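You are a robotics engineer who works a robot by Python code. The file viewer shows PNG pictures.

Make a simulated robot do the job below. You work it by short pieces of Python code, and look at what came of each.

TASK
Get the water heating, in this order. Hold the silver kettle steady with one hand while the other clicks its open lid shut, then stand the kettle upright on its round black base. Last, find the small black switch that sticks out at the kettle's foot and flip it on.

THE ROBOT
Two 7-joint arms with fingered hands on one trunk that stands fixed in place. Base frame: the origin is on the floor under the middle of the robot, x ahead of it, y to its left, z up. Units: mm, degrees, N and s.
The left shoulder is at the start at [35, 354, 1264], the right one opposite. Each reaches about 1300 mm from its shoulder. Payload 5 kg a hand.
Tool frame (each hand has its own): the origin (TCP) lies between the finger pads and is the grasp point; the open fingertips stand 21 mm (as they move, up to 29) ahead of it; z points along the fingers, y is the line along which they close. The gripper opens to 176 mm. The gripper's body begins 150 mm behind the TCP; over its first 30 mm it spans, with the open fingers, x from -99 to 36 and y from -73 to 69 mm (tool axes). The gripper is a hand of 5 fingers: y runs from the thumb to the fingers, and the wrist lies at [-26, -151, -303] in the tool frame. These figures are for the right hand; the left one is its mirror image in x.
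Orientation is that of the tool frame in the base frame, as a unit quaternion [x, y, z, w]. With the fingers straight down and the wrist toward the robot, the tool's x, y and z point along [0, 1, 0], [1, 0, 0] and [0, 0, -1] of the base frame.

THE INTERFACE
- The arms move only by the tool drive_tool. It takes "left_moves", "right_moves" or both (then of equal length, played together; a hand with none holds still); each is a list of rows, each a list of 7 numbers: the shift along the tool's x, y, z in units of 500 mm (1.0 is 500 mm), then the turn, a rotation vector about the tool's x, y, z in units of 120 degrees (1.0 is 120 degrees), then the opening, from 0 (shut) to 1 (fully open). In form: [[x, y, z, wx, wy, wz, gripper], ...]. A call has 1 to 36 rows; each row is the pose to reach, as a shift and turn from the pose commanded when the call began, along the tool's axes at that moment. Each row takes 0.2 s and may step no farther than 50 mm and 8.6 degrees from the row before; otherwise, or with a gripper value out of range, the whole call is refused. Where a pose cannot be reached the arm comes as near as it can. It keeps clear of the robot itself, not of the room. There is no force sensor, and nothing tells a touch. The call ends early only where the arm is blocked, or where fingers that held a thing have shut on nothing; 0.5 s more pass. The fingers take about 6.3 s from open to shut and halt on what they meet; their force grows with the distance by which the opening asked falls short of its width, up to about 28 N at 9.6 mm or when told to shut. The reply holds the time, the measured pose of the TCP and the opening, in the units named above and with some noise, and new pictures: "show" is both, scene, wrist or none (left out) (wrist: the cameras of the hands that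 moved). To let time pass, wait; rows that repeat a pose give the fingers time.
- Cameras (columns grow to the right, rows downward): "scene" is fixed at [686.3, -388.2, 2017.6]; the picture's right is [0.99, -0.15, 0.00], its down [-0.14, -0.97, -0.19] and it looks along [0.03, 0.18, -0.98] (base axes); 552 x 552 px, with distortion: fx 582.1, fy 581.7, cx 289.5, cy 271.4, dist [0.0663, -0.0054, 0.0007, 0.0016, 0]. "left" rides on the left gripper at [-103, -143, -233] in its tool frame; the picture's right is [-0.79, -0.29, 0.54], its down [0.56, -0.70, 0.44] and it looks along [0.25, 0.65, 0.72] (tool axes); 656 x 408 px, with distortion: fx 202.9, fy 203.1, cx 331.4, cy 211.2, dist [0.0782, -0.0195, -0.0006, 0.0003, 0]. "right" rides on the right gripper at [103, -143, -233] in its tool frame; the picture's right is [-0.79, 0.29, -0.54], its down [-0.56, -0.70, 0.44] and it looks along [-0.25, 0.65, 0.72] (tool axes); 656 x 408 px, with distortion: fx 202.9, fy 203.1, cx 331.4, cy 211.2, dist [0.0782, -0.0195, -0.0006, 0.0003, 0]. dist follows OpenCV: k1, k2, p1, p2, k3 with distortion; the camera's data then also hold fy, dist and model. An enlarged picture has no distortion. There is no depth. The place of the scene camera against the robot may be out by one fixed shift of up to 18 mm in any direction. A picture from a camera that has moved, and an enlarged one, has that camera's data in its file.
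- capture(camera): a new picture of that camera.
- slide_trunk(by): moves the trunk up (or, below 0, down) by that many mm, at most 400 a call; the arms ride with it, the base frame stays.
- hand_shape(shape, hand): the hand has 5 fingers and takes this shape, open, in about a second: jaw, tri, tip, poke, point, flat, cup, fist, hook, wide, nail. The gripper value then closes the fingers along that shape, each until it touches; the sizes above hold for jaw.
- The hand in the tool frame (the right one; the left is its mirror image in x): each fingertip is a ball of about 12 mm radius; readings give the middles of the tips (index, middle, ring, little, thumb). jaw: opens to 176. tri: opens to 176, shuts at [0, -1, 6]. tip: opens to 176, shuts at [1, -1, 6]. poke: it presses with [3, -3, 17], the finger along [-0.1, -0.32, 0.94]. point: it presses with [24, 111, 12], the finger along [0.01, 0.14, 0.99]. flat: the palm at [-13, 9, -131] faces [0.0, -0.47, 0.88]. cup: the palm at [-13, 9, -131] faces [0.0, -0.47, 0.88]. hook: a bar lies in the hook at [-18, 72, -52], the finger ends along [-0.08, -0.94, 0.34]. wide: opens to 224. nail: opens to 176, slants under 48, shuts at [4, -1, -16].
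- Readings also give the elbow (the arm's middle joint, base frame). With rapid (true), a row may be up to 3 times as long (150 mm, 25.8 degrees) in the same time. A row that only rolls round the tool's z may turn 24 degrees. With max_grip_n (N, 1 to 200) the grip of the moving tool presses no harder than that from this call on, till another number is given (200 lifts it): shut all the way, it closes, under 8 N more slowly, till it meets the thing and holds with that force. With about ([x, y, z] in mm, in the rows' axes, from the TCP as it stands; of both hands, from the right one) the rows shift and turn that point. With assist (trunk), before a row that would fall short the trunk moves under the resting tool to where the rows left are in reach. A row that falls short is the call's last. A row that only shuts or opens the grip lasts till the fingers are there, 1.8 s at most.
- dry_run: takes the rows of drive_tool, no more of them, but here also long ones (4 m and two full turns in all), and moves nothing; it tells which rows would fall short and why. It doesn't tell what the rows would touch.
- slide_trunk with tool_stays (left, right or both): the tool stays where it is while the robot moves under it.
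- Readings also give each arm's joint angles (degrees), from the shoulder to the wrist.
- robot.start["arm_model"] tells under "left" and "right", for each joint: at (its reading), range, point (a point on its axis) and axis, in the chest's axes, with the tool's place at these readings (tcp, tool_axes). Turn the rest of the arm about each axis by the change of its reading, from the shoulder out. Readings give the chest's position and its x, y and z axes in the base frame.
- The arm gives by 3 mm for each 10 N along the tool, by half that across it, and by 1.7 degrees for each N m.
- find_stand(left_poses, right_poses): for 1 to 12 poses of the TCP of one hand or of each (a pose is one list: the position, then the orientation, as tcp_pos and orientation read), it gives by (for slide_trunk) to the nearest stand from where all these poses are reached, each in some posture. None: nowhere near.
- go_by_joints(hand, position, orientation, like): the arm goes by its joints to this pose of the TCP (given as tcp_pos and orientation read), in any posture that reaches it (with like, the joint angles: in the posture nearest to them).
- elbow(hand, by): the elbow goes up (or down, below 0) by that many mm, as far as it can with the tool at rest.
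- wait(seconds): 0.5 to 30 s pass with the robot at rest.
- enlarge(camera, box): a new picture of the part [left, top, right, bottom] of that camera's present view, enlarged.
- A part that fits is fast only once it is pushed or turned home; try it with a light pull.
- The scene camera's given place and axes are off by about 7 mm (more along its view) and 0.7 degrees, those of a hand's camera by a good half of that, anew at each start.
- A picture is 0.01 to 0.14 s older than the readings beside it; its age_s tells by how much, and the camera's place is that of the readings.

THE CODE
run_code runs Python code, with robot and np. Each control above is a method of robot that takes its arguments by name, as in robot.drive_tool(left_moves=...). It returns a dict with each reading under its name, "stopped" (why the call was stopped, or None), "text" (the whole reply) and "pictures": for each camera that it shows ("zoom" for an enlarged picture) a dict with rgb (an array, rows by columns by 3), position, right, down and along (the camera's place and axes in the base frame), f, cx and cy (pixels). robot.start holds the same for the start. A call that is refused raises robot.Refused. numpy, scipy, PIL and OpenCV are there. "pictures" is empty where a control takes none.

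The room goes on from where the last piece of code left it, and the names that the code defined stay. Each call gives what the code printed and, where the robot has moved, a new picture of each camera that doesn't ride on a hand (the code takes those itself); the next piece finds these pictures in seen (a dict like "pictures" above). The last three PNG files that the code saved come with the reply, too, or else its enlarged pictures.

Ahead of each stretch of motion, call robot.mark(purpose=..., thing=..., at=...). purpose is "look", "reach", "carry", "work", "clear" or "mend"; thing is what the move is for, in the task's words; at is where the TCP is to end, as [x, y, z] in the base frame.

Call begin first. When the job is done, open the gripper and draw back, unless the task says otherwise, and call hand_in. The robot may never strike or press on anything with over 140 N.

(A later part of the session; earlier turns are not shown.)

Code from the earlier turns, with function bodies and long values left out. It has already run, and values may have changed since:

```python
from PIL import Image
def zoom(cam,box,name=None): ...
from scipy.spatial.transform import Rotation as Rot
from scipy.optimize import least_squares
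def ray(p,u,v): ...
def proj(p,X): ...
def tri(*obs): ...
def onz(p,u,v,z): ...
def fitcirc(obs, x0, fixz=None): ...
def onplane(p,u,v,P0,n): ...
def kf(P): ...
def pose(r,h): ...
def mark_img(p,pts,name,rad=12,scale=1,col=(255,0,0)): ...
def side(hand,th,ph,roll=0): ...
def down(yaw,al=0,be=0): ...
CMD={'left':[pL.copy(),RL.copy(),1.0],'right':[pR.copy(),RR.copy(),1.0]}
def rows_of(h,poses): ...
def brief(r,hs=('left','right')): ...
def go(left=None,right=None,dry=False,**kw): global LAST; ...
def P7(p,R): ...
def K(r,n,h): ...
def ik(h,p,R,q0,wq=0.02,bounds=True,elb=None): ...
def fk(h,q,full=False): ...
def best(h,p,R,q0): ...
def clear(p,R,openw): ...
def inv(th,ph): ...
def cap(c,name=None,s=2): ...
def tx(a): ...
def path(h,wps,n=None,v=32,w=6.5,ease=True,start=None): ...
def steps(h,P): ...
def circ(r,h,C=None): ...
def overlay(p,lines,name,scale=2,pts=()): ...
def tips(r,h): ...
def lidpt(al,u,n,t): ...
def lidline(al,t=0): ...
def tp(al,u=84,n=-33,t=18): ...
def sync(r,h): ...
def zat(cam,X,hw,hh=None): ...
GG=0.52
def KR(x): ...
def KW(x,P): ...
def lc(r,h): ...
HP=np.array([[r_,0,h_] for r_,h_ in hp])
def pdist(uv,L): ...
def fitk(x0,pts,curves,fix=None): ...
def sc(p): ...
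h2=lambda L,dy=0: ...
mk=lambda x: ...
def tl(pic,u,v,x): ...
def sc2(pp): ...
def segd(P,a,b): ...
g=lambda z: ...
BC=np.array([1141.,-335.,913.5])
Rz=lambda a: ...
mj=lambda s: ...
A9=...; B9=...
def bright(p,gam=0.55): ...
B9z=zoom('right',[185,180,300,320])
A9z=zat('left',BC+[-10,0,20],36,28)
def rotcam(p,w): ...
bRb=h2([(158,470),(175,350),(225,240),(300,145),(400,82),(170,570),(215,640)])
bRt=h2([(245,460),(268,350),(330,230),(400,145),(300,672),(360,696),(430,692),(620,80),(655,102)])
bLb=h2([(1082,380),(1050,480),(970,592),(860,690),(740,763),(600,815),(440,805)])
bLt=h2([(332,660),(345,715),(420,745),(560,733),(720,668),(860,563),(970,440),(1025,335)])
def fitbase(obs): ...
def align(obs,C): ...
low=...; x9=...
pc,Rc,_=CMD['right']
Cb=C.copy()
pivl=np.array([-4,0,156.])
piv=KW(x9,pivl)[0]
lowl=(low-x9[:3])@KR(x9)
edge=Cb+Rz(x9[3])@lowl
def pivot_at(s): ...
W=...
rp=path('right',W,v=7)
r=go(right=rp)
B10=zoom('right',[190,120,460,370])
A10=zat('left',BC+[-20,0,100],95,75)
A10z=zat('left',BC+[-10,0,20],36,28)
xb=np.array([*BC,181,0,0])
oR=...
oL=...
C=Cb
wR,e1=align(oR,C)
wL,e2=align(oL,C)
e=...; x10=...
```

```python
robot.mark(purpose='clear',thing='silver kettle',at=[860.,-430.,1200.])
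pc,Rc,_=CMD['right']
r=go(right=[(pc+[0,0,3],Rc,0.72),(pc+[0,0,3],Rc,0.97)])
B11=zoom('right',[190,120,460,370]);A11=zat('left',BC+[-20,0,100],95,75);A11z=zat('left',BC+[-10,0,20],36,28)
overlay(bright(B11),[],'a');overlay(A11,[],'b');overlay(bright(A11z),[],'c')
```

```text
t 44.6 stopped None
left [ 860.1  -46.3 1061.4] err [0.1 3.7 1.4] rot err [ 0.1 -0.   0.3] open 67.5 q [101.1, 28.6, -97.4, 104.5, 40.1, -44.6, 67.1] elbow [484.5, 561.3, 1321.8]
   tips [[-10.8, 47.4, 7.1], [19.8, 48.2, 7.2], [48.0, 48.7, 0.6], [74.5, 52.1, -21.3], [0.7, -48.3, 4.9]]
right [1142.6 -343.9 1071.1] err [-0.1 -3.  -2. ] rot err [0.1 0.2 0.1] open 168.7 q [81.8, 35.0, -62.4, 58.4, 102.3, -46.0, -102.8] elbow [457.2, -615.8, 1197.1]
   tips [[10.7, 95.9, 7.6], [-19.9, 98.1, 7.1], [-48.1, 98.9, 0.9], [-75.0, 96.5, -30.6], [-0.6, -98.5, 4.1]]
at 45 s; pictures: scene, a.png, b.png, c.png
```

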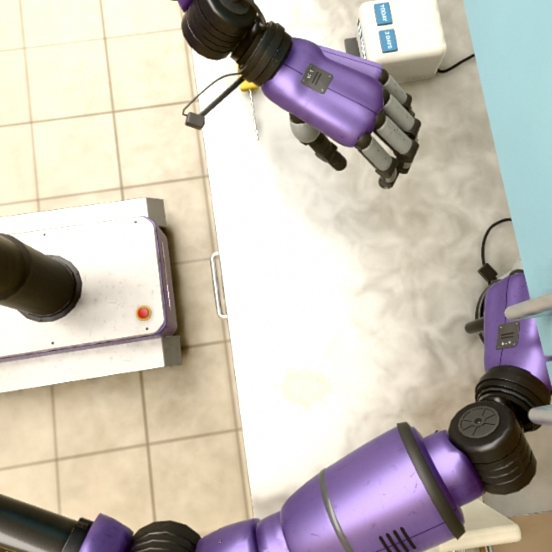

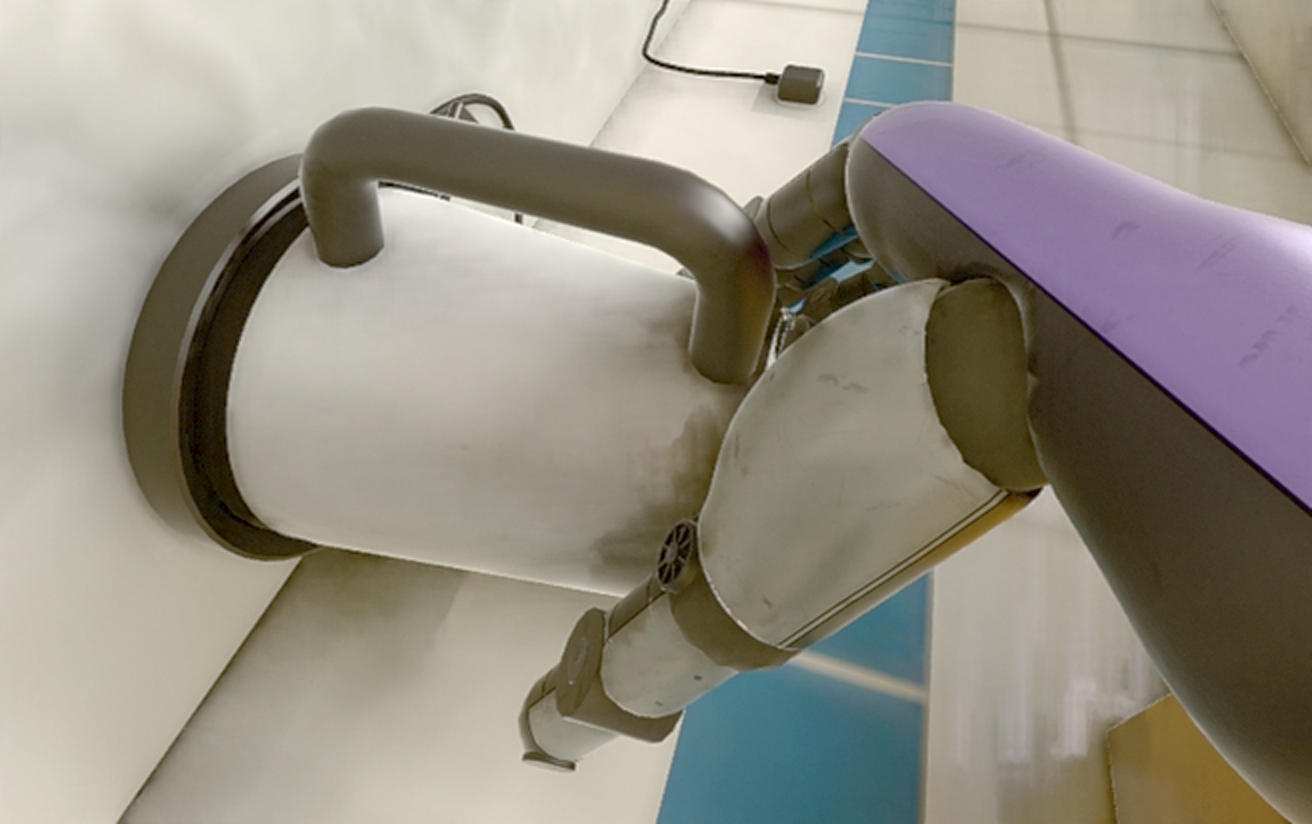

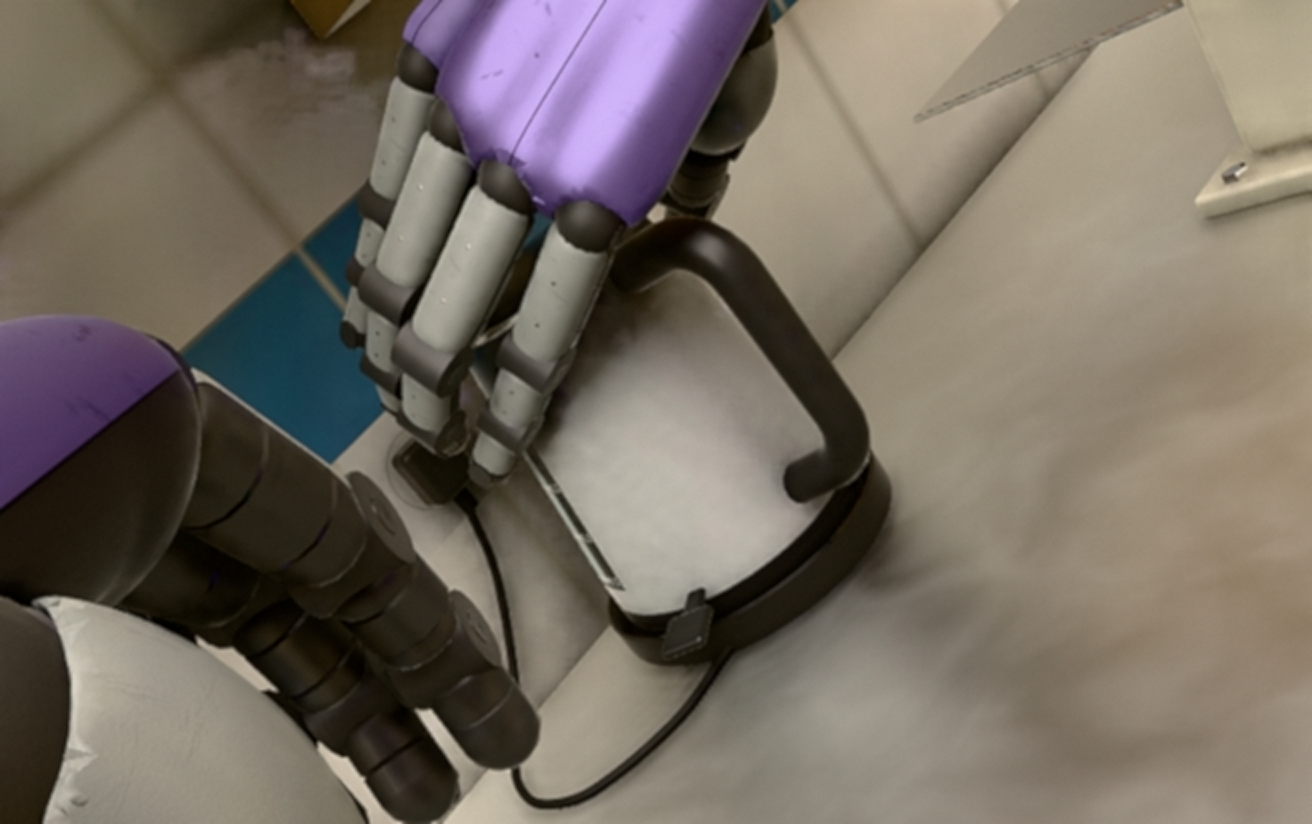

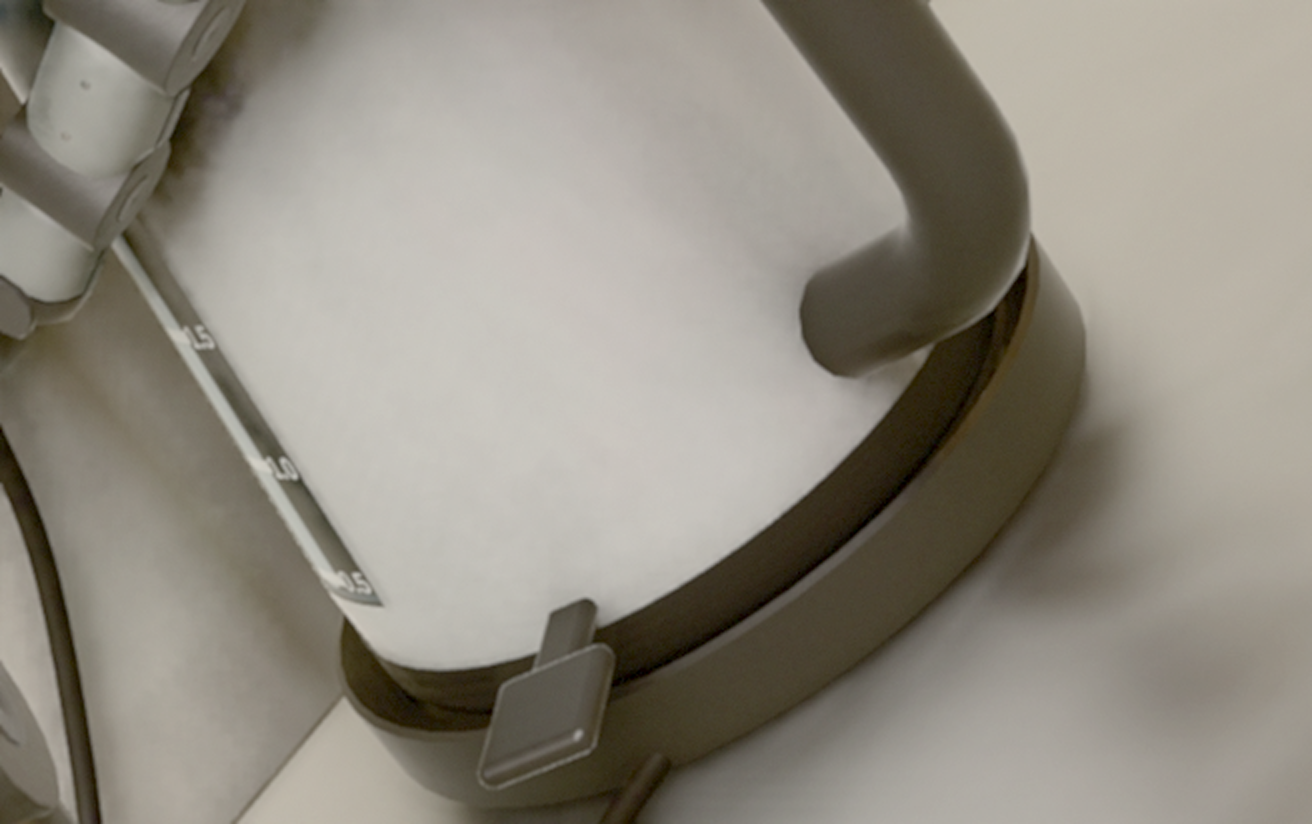

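```python
B11z=zoom('right',[180,165,290,300]);overlay(bright(B11z,0.45),[],'a')
S11=zoom('scene',[455,245,547,337]);overlay(S11,[],'b')
A11y=zat('left',BC+[-45,80,15],18,12);overlay(bright(A11y,0.45),[],'c')
```

```text
at 45 s; pictures: a.png, b.png, c.png
```

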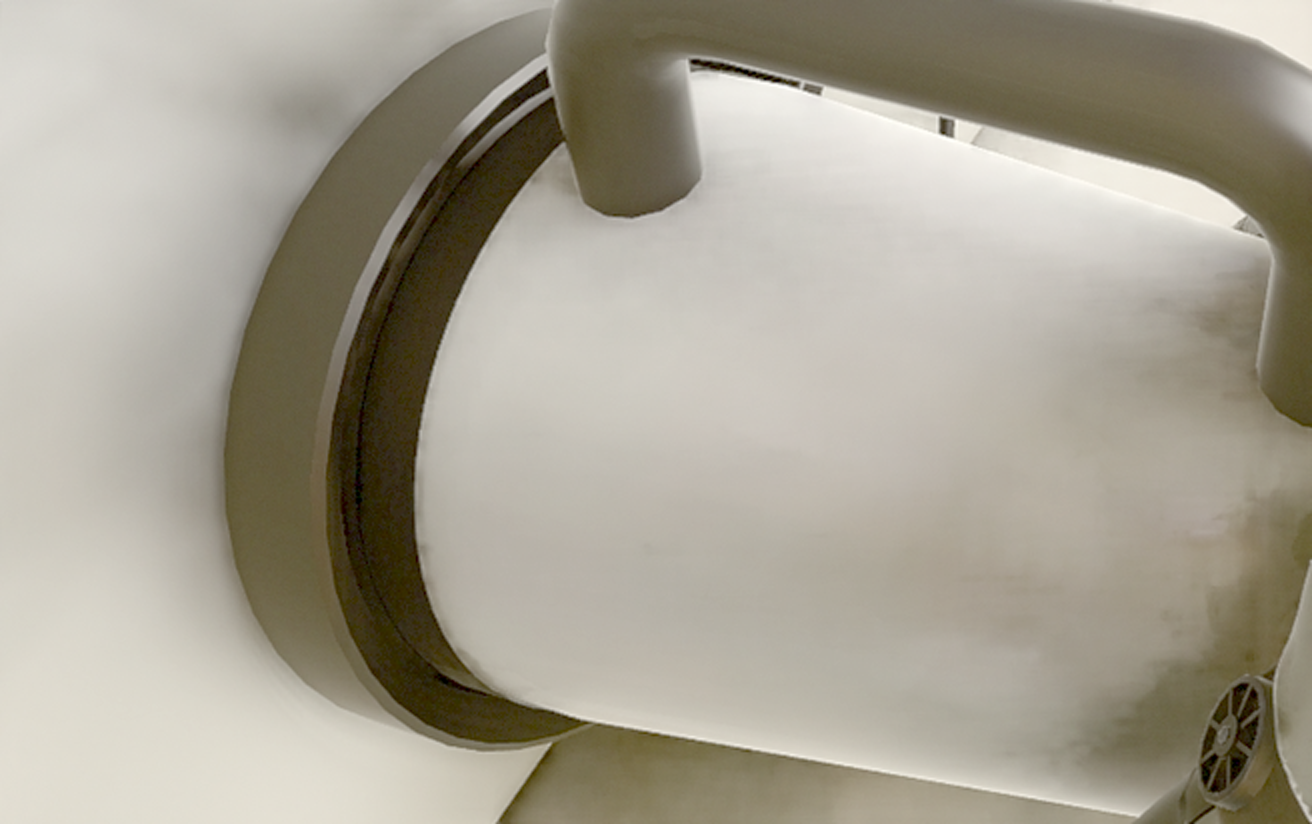

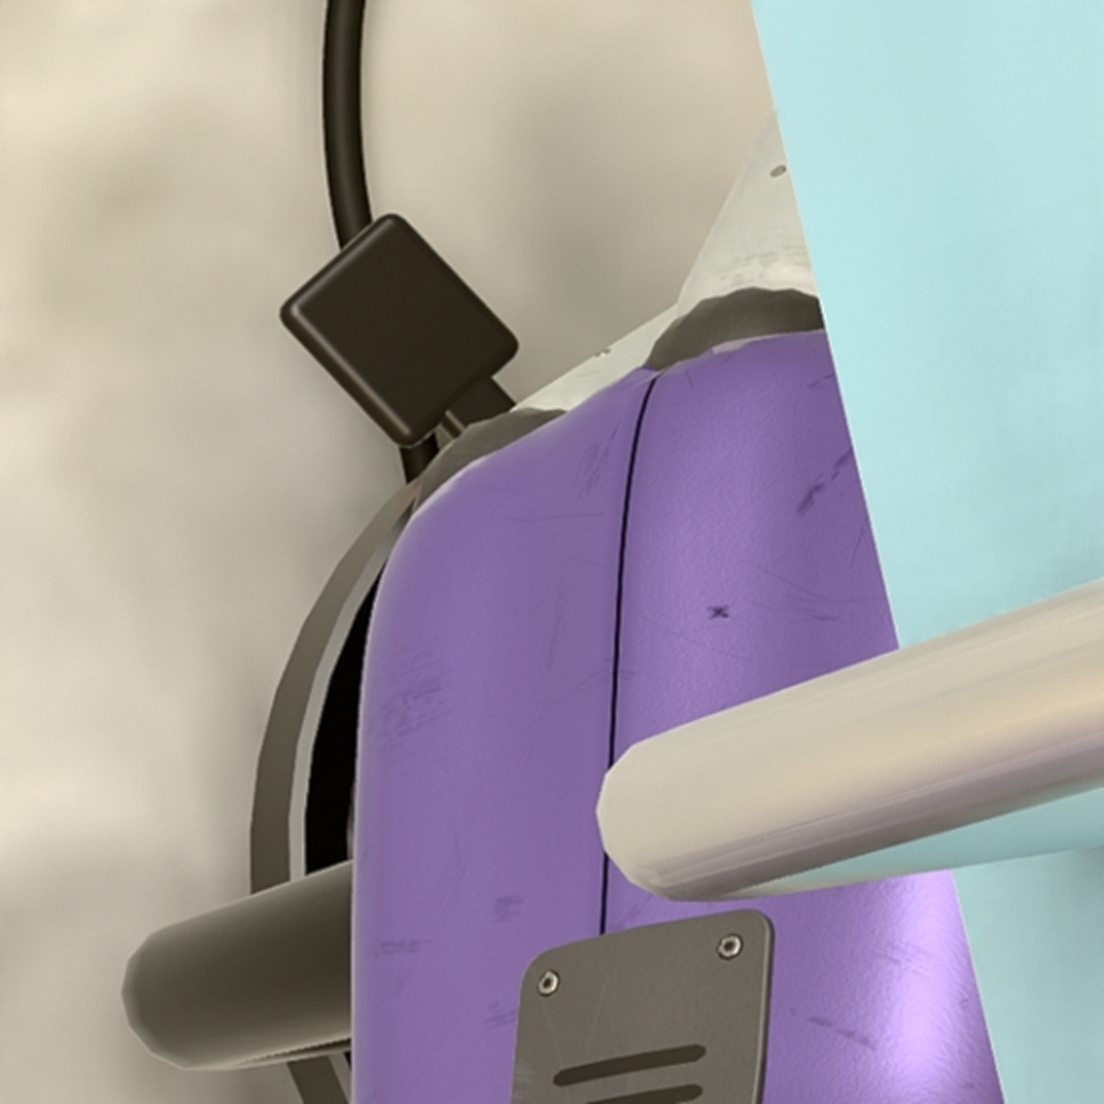

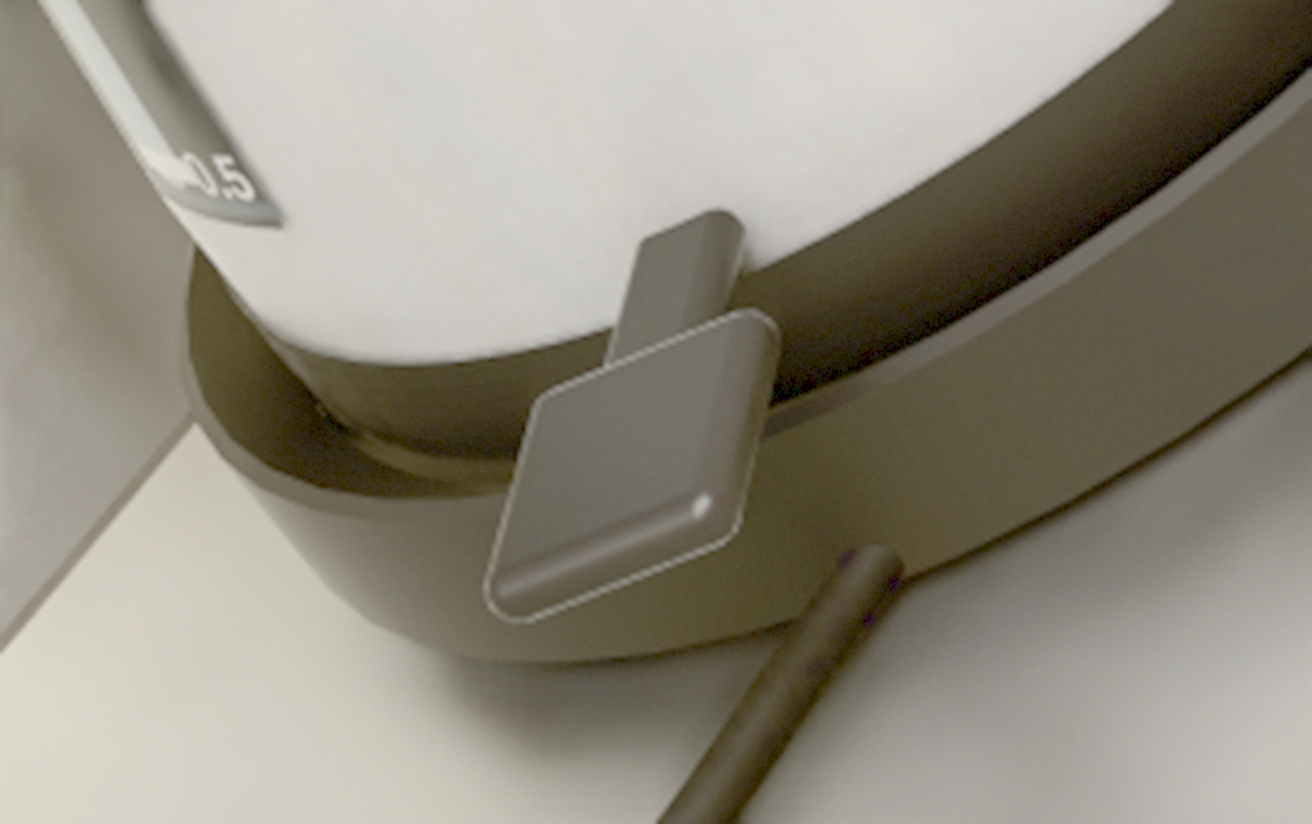

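```python
cs=[]
for a,b in [((293,312),(705,505)),((390,221),(500,580)),((512,350),(543,398)),((415,435),(750,316))]:
    t=tri((sc(S11),a[0]/2,a[1]/2),(A11y,b[0]/2,b[1]/2));print(t,np.hypot(*(t[0]-BC)[:2]));cs.append(t[0])
SW=np.mean(cs,0);print(SW,np.degrees(np.arctan2(*(SW-BC)[1::-1])))
for al in (18,22,25):
    RS=down(-38,al);TL=np.array([-3.9,0,5])
    print(al,'finger',RS@[.1,-.32,.94]*10,'thumb IP',RS@(np.array([-4,-37,-43])-TL),'PIP',RS@(np.array([20,35,-55])-TL),'MCP',RS@(np.array([-15,60,-118])-TL))
    go(left=[(SW+[0,0,40]-RS@TL,RS,1),(SW+[0,0,-10]-RS@TL,RS,1)],dry=True)
    print(ik('left',SW+[0,0,-10]-RS@TL,RS,np.array(r['left_joint angles'])))
```

```text
(array([1064. , -236.5,  939.7]), array([0.2, 0.2])) 125.086039968552
(array([1081.4, -224.7,  940.8]), array([0., 0.])) 125.30975066941235
(array([1096.3, -247.3,  940.6]), array([0.4, 0.4])) 98.44545160288364
(array([1078.2, -258.7,  940.2]), array([0.3, 0.3])) 98.76194232804544
[1080.  -241.8  940.3] 123.2112251897035
18 finger [ 0.5  0.9 -9.9] thumb IP [-39.5  30.7  34.2] PIP [26.3  9.8 67.9] MCP [  8.2 -20.5 135.5]
left hand would fall short: row 1, 2 (row 1: the arm is stretched; short by 11.0 mm and 0.0 degrees; the last pose is in reach with the trunk moved by -100.0 mm; with assist the robot looks for a place from which the rows are in reach)
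left fingertips at the last pose, as now bent (base frame): [[1111.0, -273.0, 945.0], [1131.0, -249.0, 945.0], [1147.0, -226.0, 952.0], [1161.0, -202.0, 973.0], [1046.0, -207.0, 917.0]]
(array([ 84.8, -13.5, -78.1,  25.6,  73.2, -32.5,   0.9]), np.float64(0.07381669096005389))
22 finger [ 1.1  0.4 -9.9] thumb IP [-41.3  32.1  30.6] PIP [22.6 12.7 68.7] MCP [  0.7 -14.6 136.5]
every row is in reach
left fingertips at the last pose, as now bent (base frame): [[1111.0, -272.0, 948.0], [1130.0, -248.0, 948.0], [1146.0, -225.0, 955.0], [1159.0, -200.0, 976.0], [1047.0, -208.0, 914.0]]
(array([ 85. ,  -8.6, -86.2,  34.7,  70.8, -26.7,  12. ]), np.float64(0.04866033875037501))
25 finger [ 1.5  0.1 -9.9] thumb IP [-42.5  33.1  27.9] PIP [19.7 14.9 69.2] MCP [ -4.9 -10.2 136.8]
every row is in reach
left fingertips at the last pose, as now bent (base frame): [[1110.0, -271.0, 950.0], [1130.0, -247.0, 951.0], [1145.0, -224.0, 958.0], [1157.0, -199.0, 978.0], [1047.0, -209.0, 911.0]]
(array([ 86.3,  -6.1, -93.2,  39.3,  67.9, -21.5,  21.8]), np.float64(0.043177068403231295))
at 45 s; pictures: scene
```

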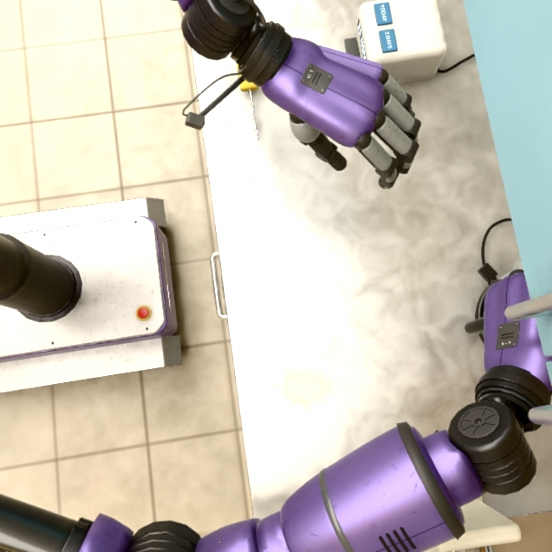

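```python
RS=down(-38,30);TL=np.array([-3.9,0,5]);OUT=(SW-BC)*[1,1,0];OUT/=np.linalg.norm(OUT)
sync(r,'left');sync(r,'right')
pc,Rc,_=CMD['right']
pS=SW+3*OUT+[0,0,12]-RS@TL
rp=path('right',[(pc+[-60,3,36],Rc,1),(pc+[-150,-2,88],Rc,1),(np.array([850,-440,1205.]),inv(-12,38),1)],n=16)
lp=path('left',[(pS+OUT*35+[0,0,45],RS,1),(pS+[0,0,16],RS,1)],n=14)
rp=rp+[rp[-1]]*6;lp=[(CMD['left'][0],CMD['left'][1],1)]*8+lp
HS=np.array([[-30,100,-10,55],[-30,95,-70,65],[-30,50,-135,75],[-30,-30,-180,75],[-26,-110,-250,60],[-26,-172,-313,80],[103,-143,-233,30],[0,-90,-20,35]],float)
HL=np.array([[0,0,0,20],[30,20,-70,65],[30,40,-135,75],[30,-30,-180,75],[26,-110,-250,60],[26,-172,-313,80],[-103,-143,-233,30],[0,-70,-80,35]],float)
dm=[(np.linalg.norm((a+HL[:,:3]@Ra.T)[:,None]-(b+HS[:,:3]@Rb.T)[None],axis=2)-HL[:,3:]-HS[:,3]).min() for (a,Ra,_),(b,Rb,_) in zip(lp,rp)]
print(np.array(dm),steps('left',lp),steps('right',rp))
d=go(left=lp,right=rp,dry=True)
if min(dm)>30 and 'every row is in reach' in d['text']:
    robot.mark(purpose='reach',thing="small black switch at the kettle's foot",at=list(map(float,pS)))
    robot.hand_shape(shape='poke',hand='left')
    r=go(left=lp,right=rp)
    A12=zat('left',SW+[0,0,15],70,50);B12=zat('right',BC+[-40,40,80],75,60);S12=zoom('scene',[430,230,552,390])
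    T=tips(r,'left')[:1];print(T-SW)
    overlay(bright(A12,.7),[np.array(cs+cs[:1])],'a',pts=T);overlay(bright(B12,.7),[np.array(cs+cs[:1])],'b',pts=T);overlay(S12,[],'c')
```

```text
[187.7 177.  166.2 152.7 140.8 131.1 123.6 118.3 111.4 106.6 107.9 111.7
 119.4 131.7 140.7 143.7 140.3 138.4 138.1 139.7 138.8 138.6] (22, np.float64(25.227307566001077), np.float64(0.8422766000177514)) (22, np.float64(24.765051003583256), np.float64(2.607439111377184))
every row is in reach
left fingertips at the last pose, as now bent (base frame): [[1105.0, -273.0, 991.0], [1125.0, -249.0, 991.0], [1140.0, -226.0, 998.0], [1151.0, -199.0, 1018.0], [1046.0, -212.0, 944.0]]
right fingertips at the last pose, as now bent (base frame): [[869.0, -342.0, 1191.0], [888.0, -344.0, 1215.0], [900.0, -346.0, 1241.0], [891.0, -347.0, 1282.0], [832.0, -534.0, 1202.0]]
t 51.6 stopped None
left [1077.  -237.6  971.4] err [-1.8 -2.9 -1.3] rot err [ 0.   0.5 -0.7] open 0.1 q [90.4, -4.7, -98.1, 43.9, 62.8, -17.9, 33.2] elbow [527.5, 277.5, 1230.5]
   tips [[-4.6, 1.3, 6.1], [14.9, -6.9, -82.2], [44.4, -13.2, -96.4], [66.0, -15.0, -108.1], [-10.9, -4.7, -72.7]]
right [ 850.5 -438.5 1205.6] err [0.5 1.5 0.6] rot err [ 0.  -0.3 -0.4] open 170.6 q [89.2, 69.7, -65.8, 112.5, 82.0, -49.3, -49.8] elbow [238.5, -810.0, 1265.8]
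   tips [[11.2, 99.2, 6.3], [-20.0, 100.2, 6.8], [-48.7, 101.0, 0.5], [-75.0, 96.5, -30.6], [-0.1, -101.0, 4.1]]
[[-2.7 -2.  26.4]]
at 52 s; pictures: scene, a.png, b.png, c.png
```

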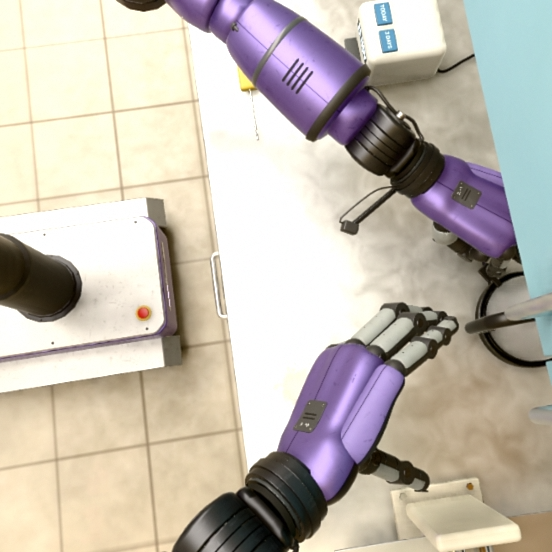

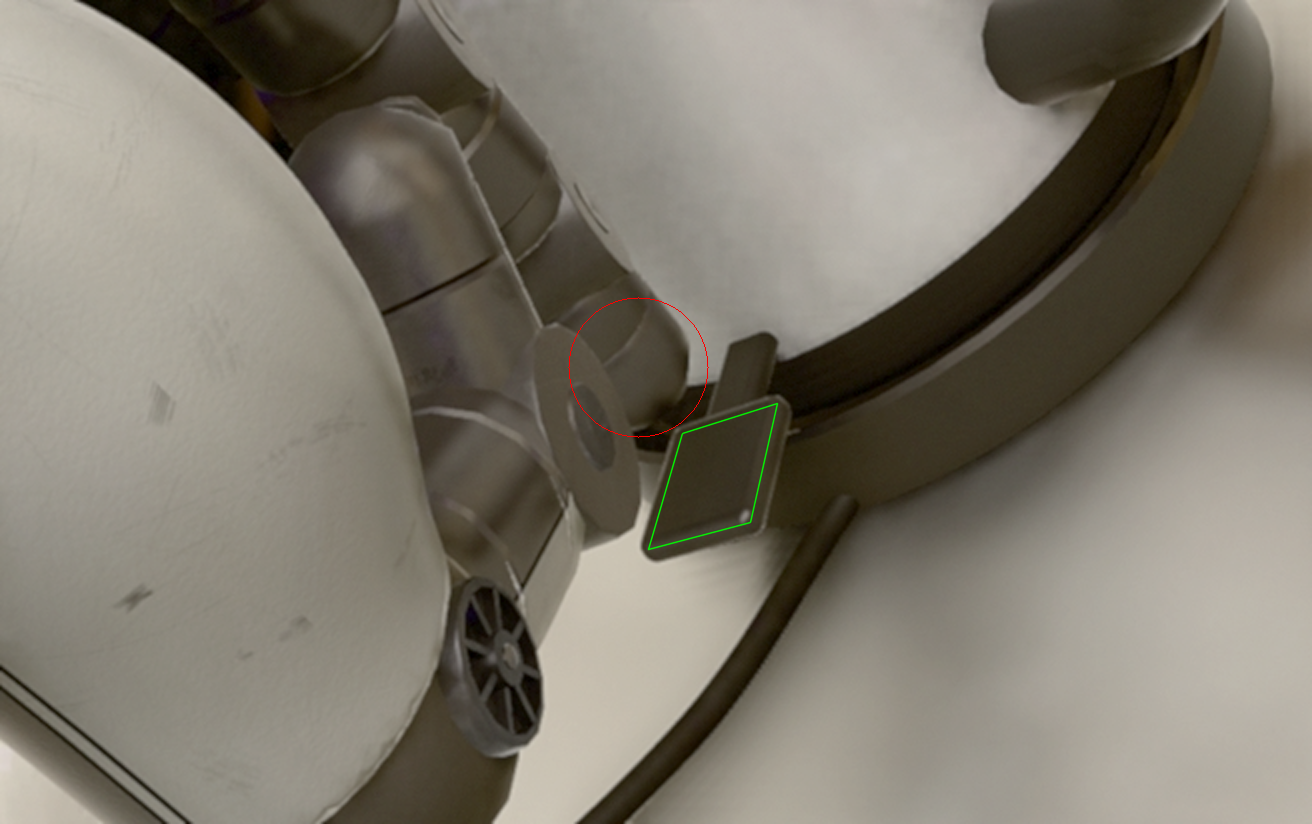

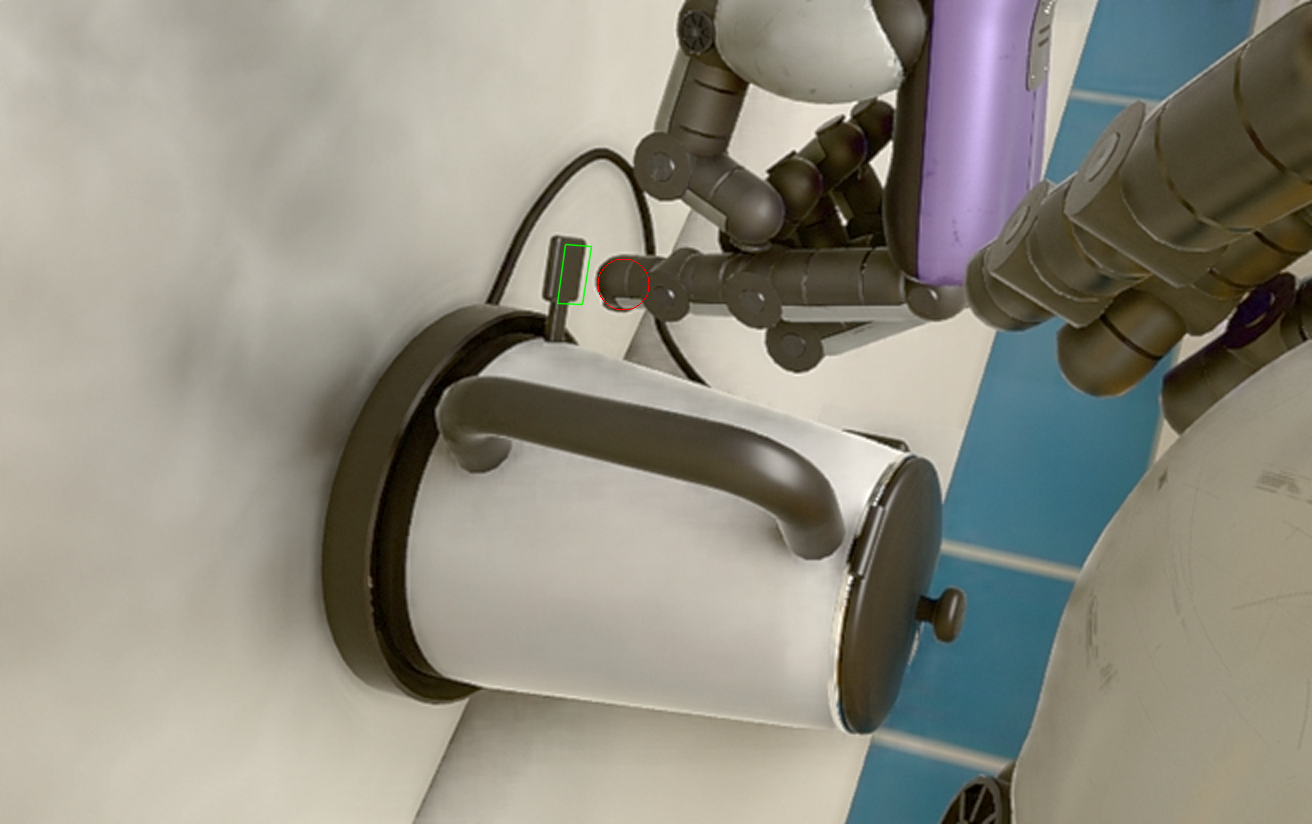

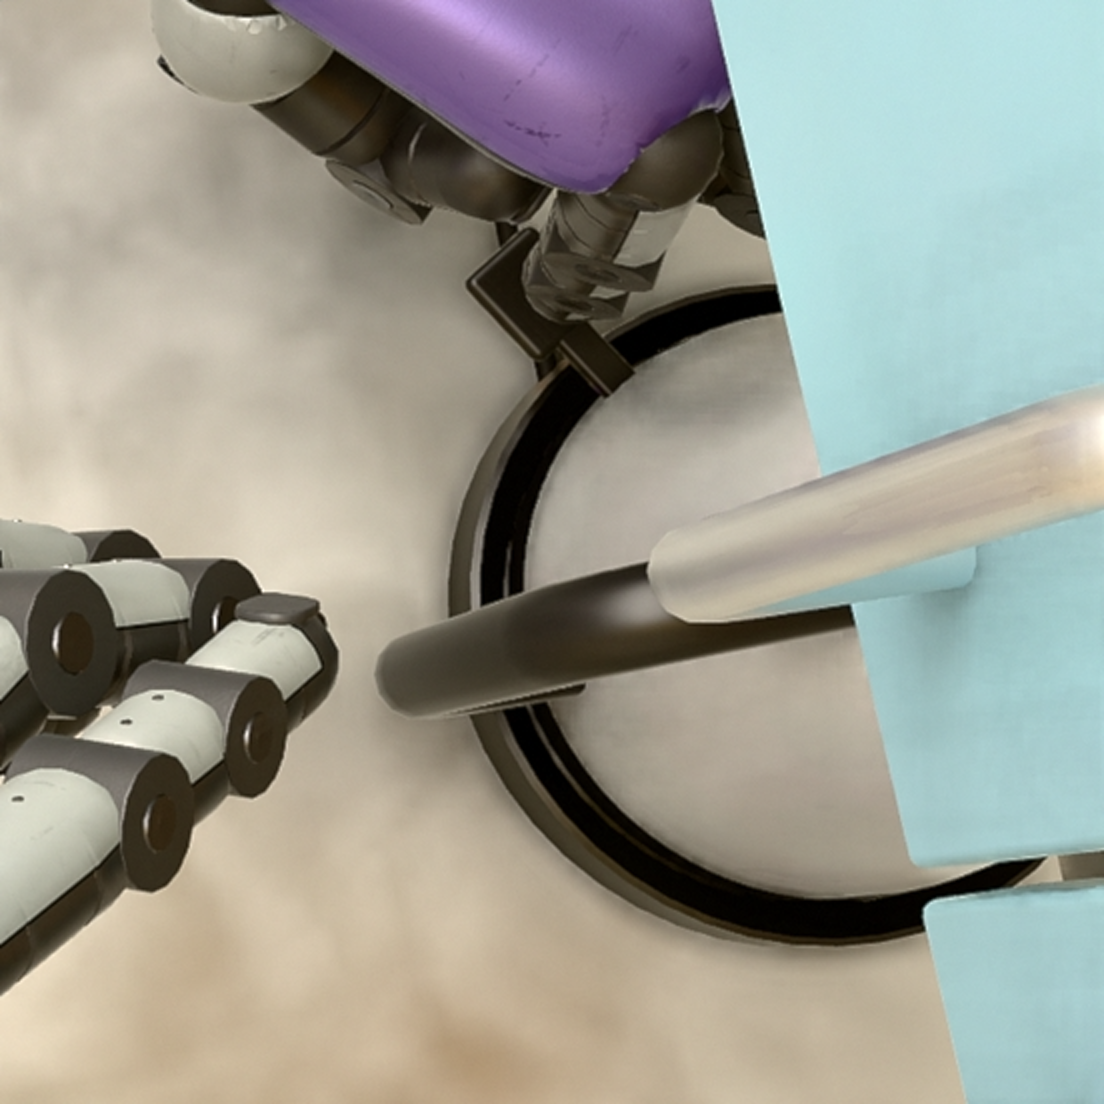

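```python
pc,Rc,_=CMD['left'];pTouch=pc+np.array([-1,4.5,-16])
robot.mark(purpose='work',thing="small black switch at the kettle's foot",at=list(map(float,pTouch-[0,0,12])))
F0=zat('right',SW+[10,-15,5],30,22)
r=go(left=[(pc+[-.5,2,-5],Rc,1),(pc+[-1,4,-12],Rc,1),(pTouch-[0,0,2],Rc,1),(pTouch-[0,0,6],Rc,1)])
F1=zat('right',SW+[10,-15,5],30,22);A13=zat('left',SW+[0,0,15],70,50)
print(tips(r,'left')[0]-SW)
Image.fromarray(np.vstack([bright(F0,.7)['rgb'],bright(F1,.7)['rgb']])).resize((1312,1648),Image.LANCZOS).save('a.png')
overlay(bright(A13,.7),[np.array(cs+cs[:1])],'b')
```

```text
t 52.9 stopped None
left [1077.7 -232.6  952.5] err [-0.1 -2.4  1.8] rot err [ 0.   0.3 -0.7] open 0.1 q [87.1, -4.0, -93.6, 44.1, 58.4, -18.6, 31.7] elbow [526.5, 279.5, 1208.8]
   tips [[-4.6, -0.5, 5.7], [14.9, -6.9, -82.2], [44.4, -13.2, -96.4], [66.0, -15.0, -108.1], [-10.2, -6.0, -72.2]]
right [ 850.5 -438.6 1205.5] err [0.5 1.4 0.5] rot err [ 0.  -0.3 -0.4] open 170.6 q [89.2, 69.7, -65.9, 112.6, 82.0, -49.2, -49.8] elbow [238.5, -810.0, 1265.8]
   tips [[11.2, 99.2, 6.3], [-20.0, 100.2, 6.8], [-48.7, 101.0, 0.5], [-75.0, 96.5, -30.6], [-0.1, -101.0, 4.1]]
[-3.3  4.1  7. ]
at 53 s; pictures: scene, a.png, b.png
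```

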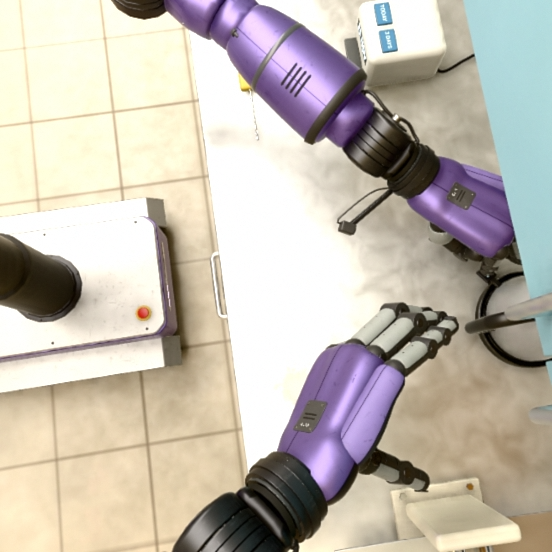

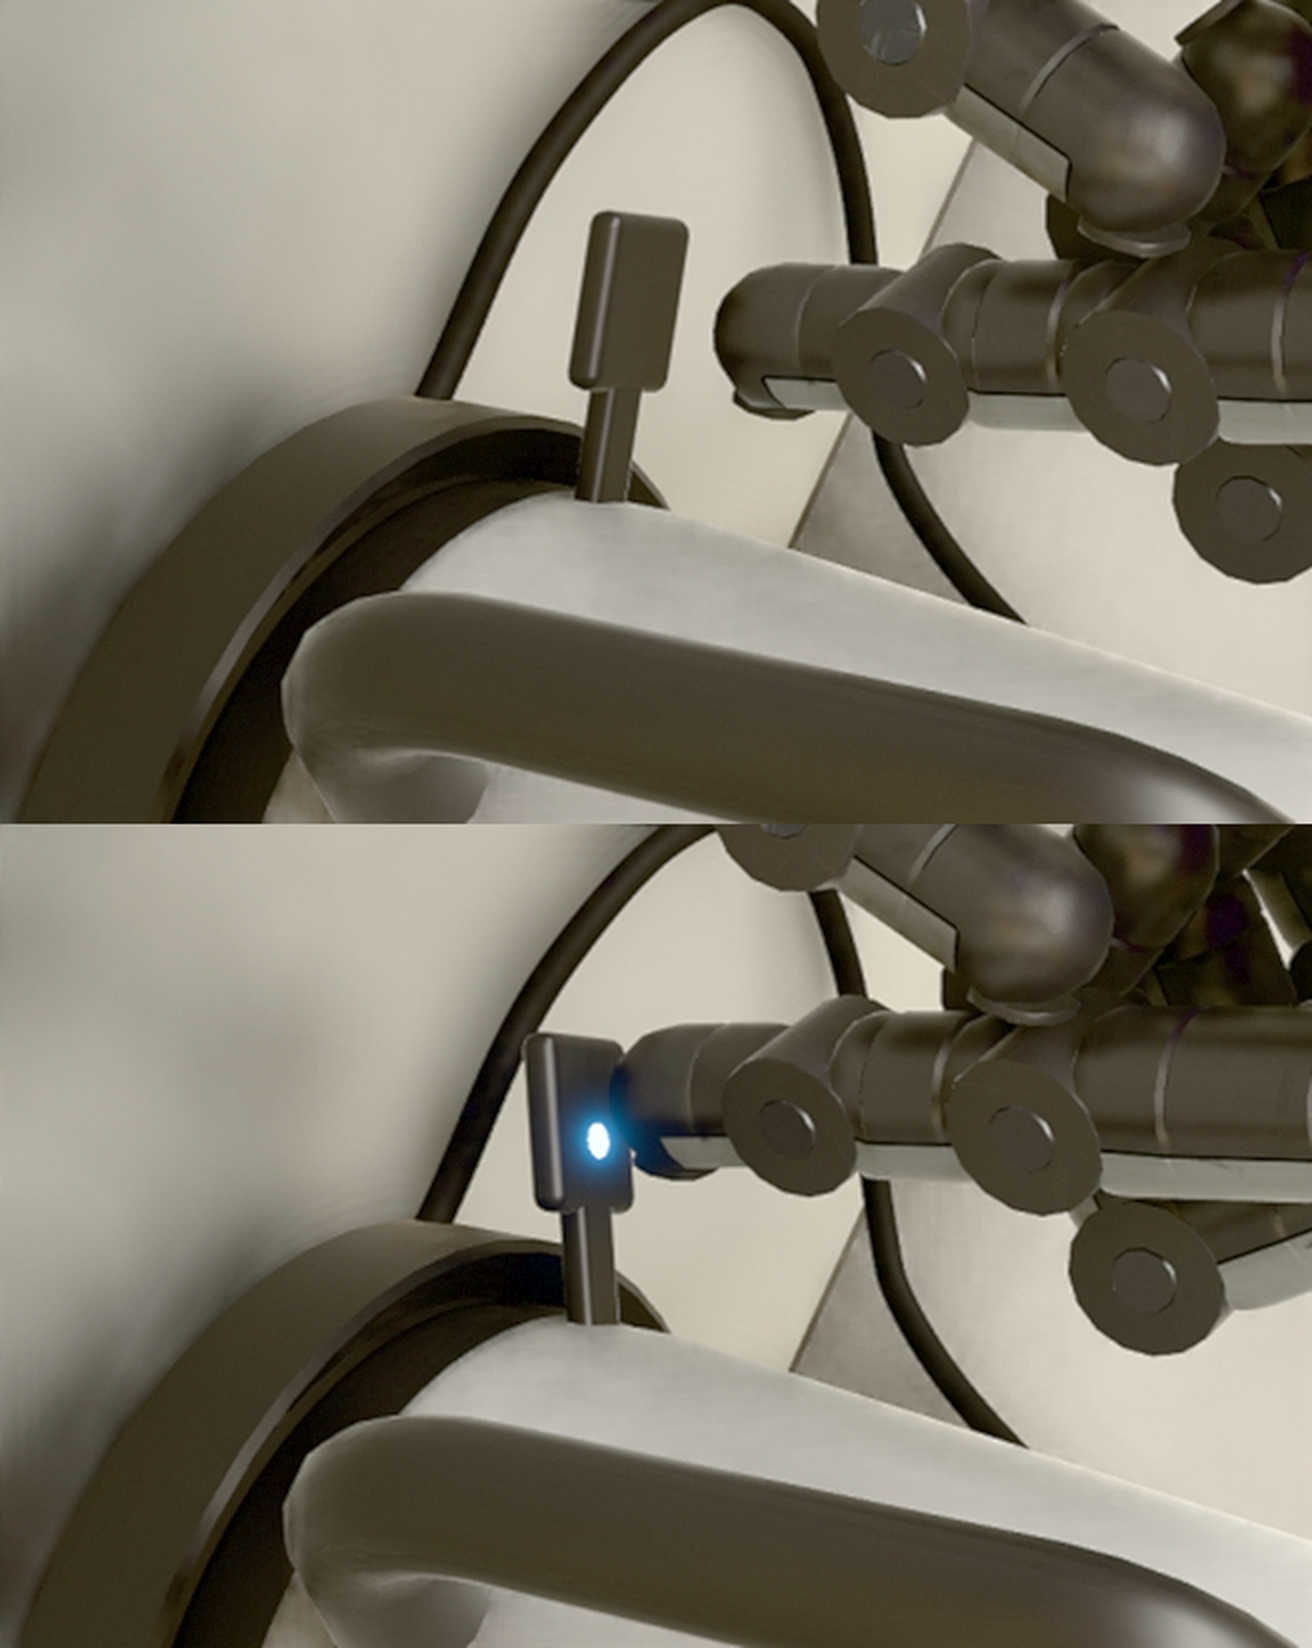

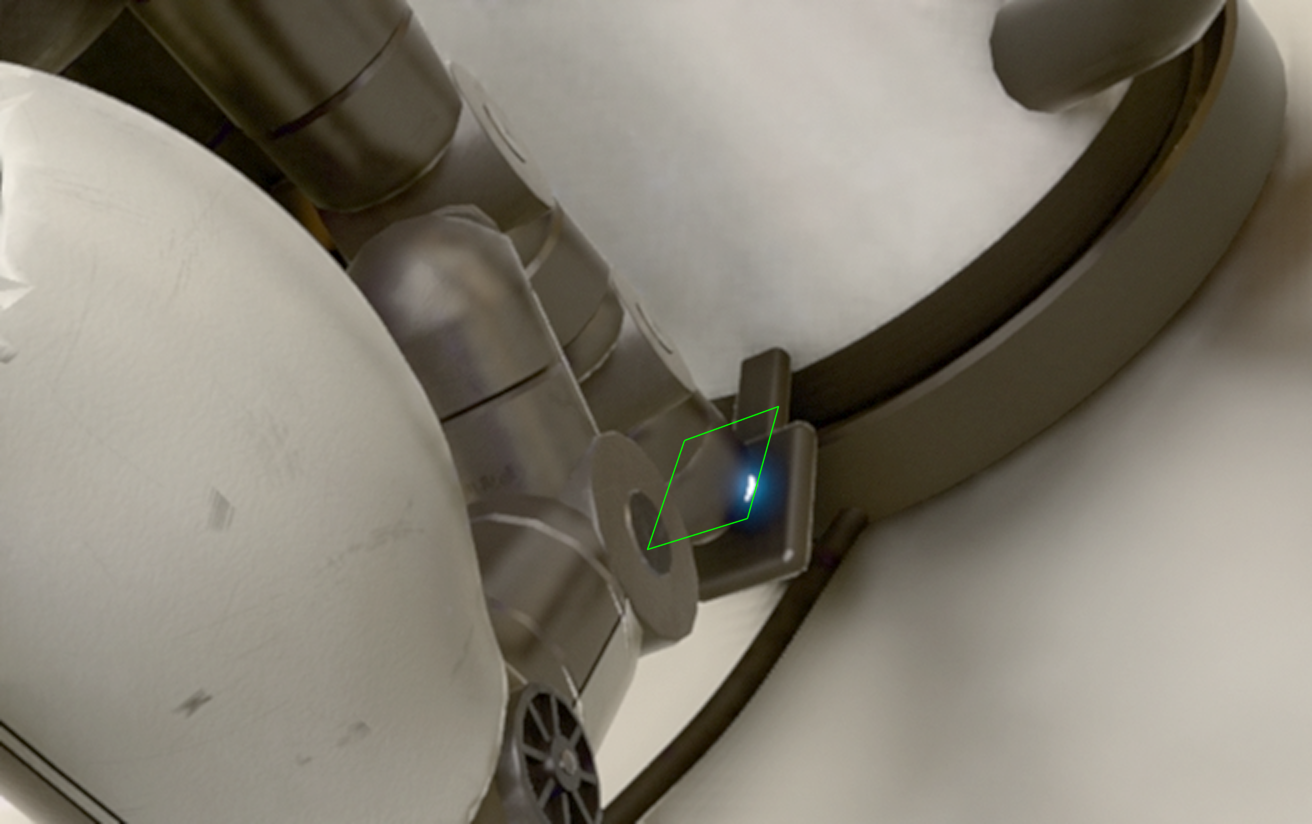

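```python
pc,Rc,_=CMD['left'];pE=np.array([900,-90,1090.])
robot.mark(purpose='clear',thing="small black switch at the kettle's foot",at=list(map(float,pE)))
lp=path('left',[(pc+OUT*12+[0,0,30],Rc,1),(pE,Rc,1)],v=28)
r=go(left=lp)
r=robot.hand_shape(shape='jaw',hand='left');print(r['clock'],r['stopped'],r['left_opening'],r['right_opening'])
A14=zat('left',BC+[-20,0,100],95,75);B14=zat('right',BC+[-40,40,80],75,60);S14=zoom('scene',[430,230,552,390])
overlay(A14,[],'a');overlay(B14,[],'b');overlay(S14,[],'c')
```

```text
t 56.5 stopped None
left [ 898.6  -91.8 1092.2] err [-1.4 -1.8  2.2] rot err [-0.1 -0.1 -0.2] open 0.1 q [92.5, 25.0, -86.0, 98.0, 38.3, -42.9, 56.7] elbow [503.7, 534.7, 1257.0]
   tips [[-5.0, -2.3, 3.9], [14.9, -6.9, -82.2], [44.4, -13.2, -96.4], [66.0, -15.0, -108.1], [-10.2, -6.0, -72.2]]
right [ 850.4 -438.3 1205.7] err [0.4 1.7 0.7] rot err [ 0.  -0.3 -0.4] open 170.6 q [89.2, 69.7, -65.8, 112.5, 82.1, -49.3, -49.8] elbow [238.5, -810.0, 1265.8]
   tips [[11.2, 99.2, 6.3], [-20.0, 100.2, 6.8], [-48.7, 101.0, 0.5], [-75.0, 96.5, -30.6], [-0.1, -101.0, 4.1]]
57.4 None 169.0 170.6
at 58 s; pictures: scene, a.png, b.png, c.png
```

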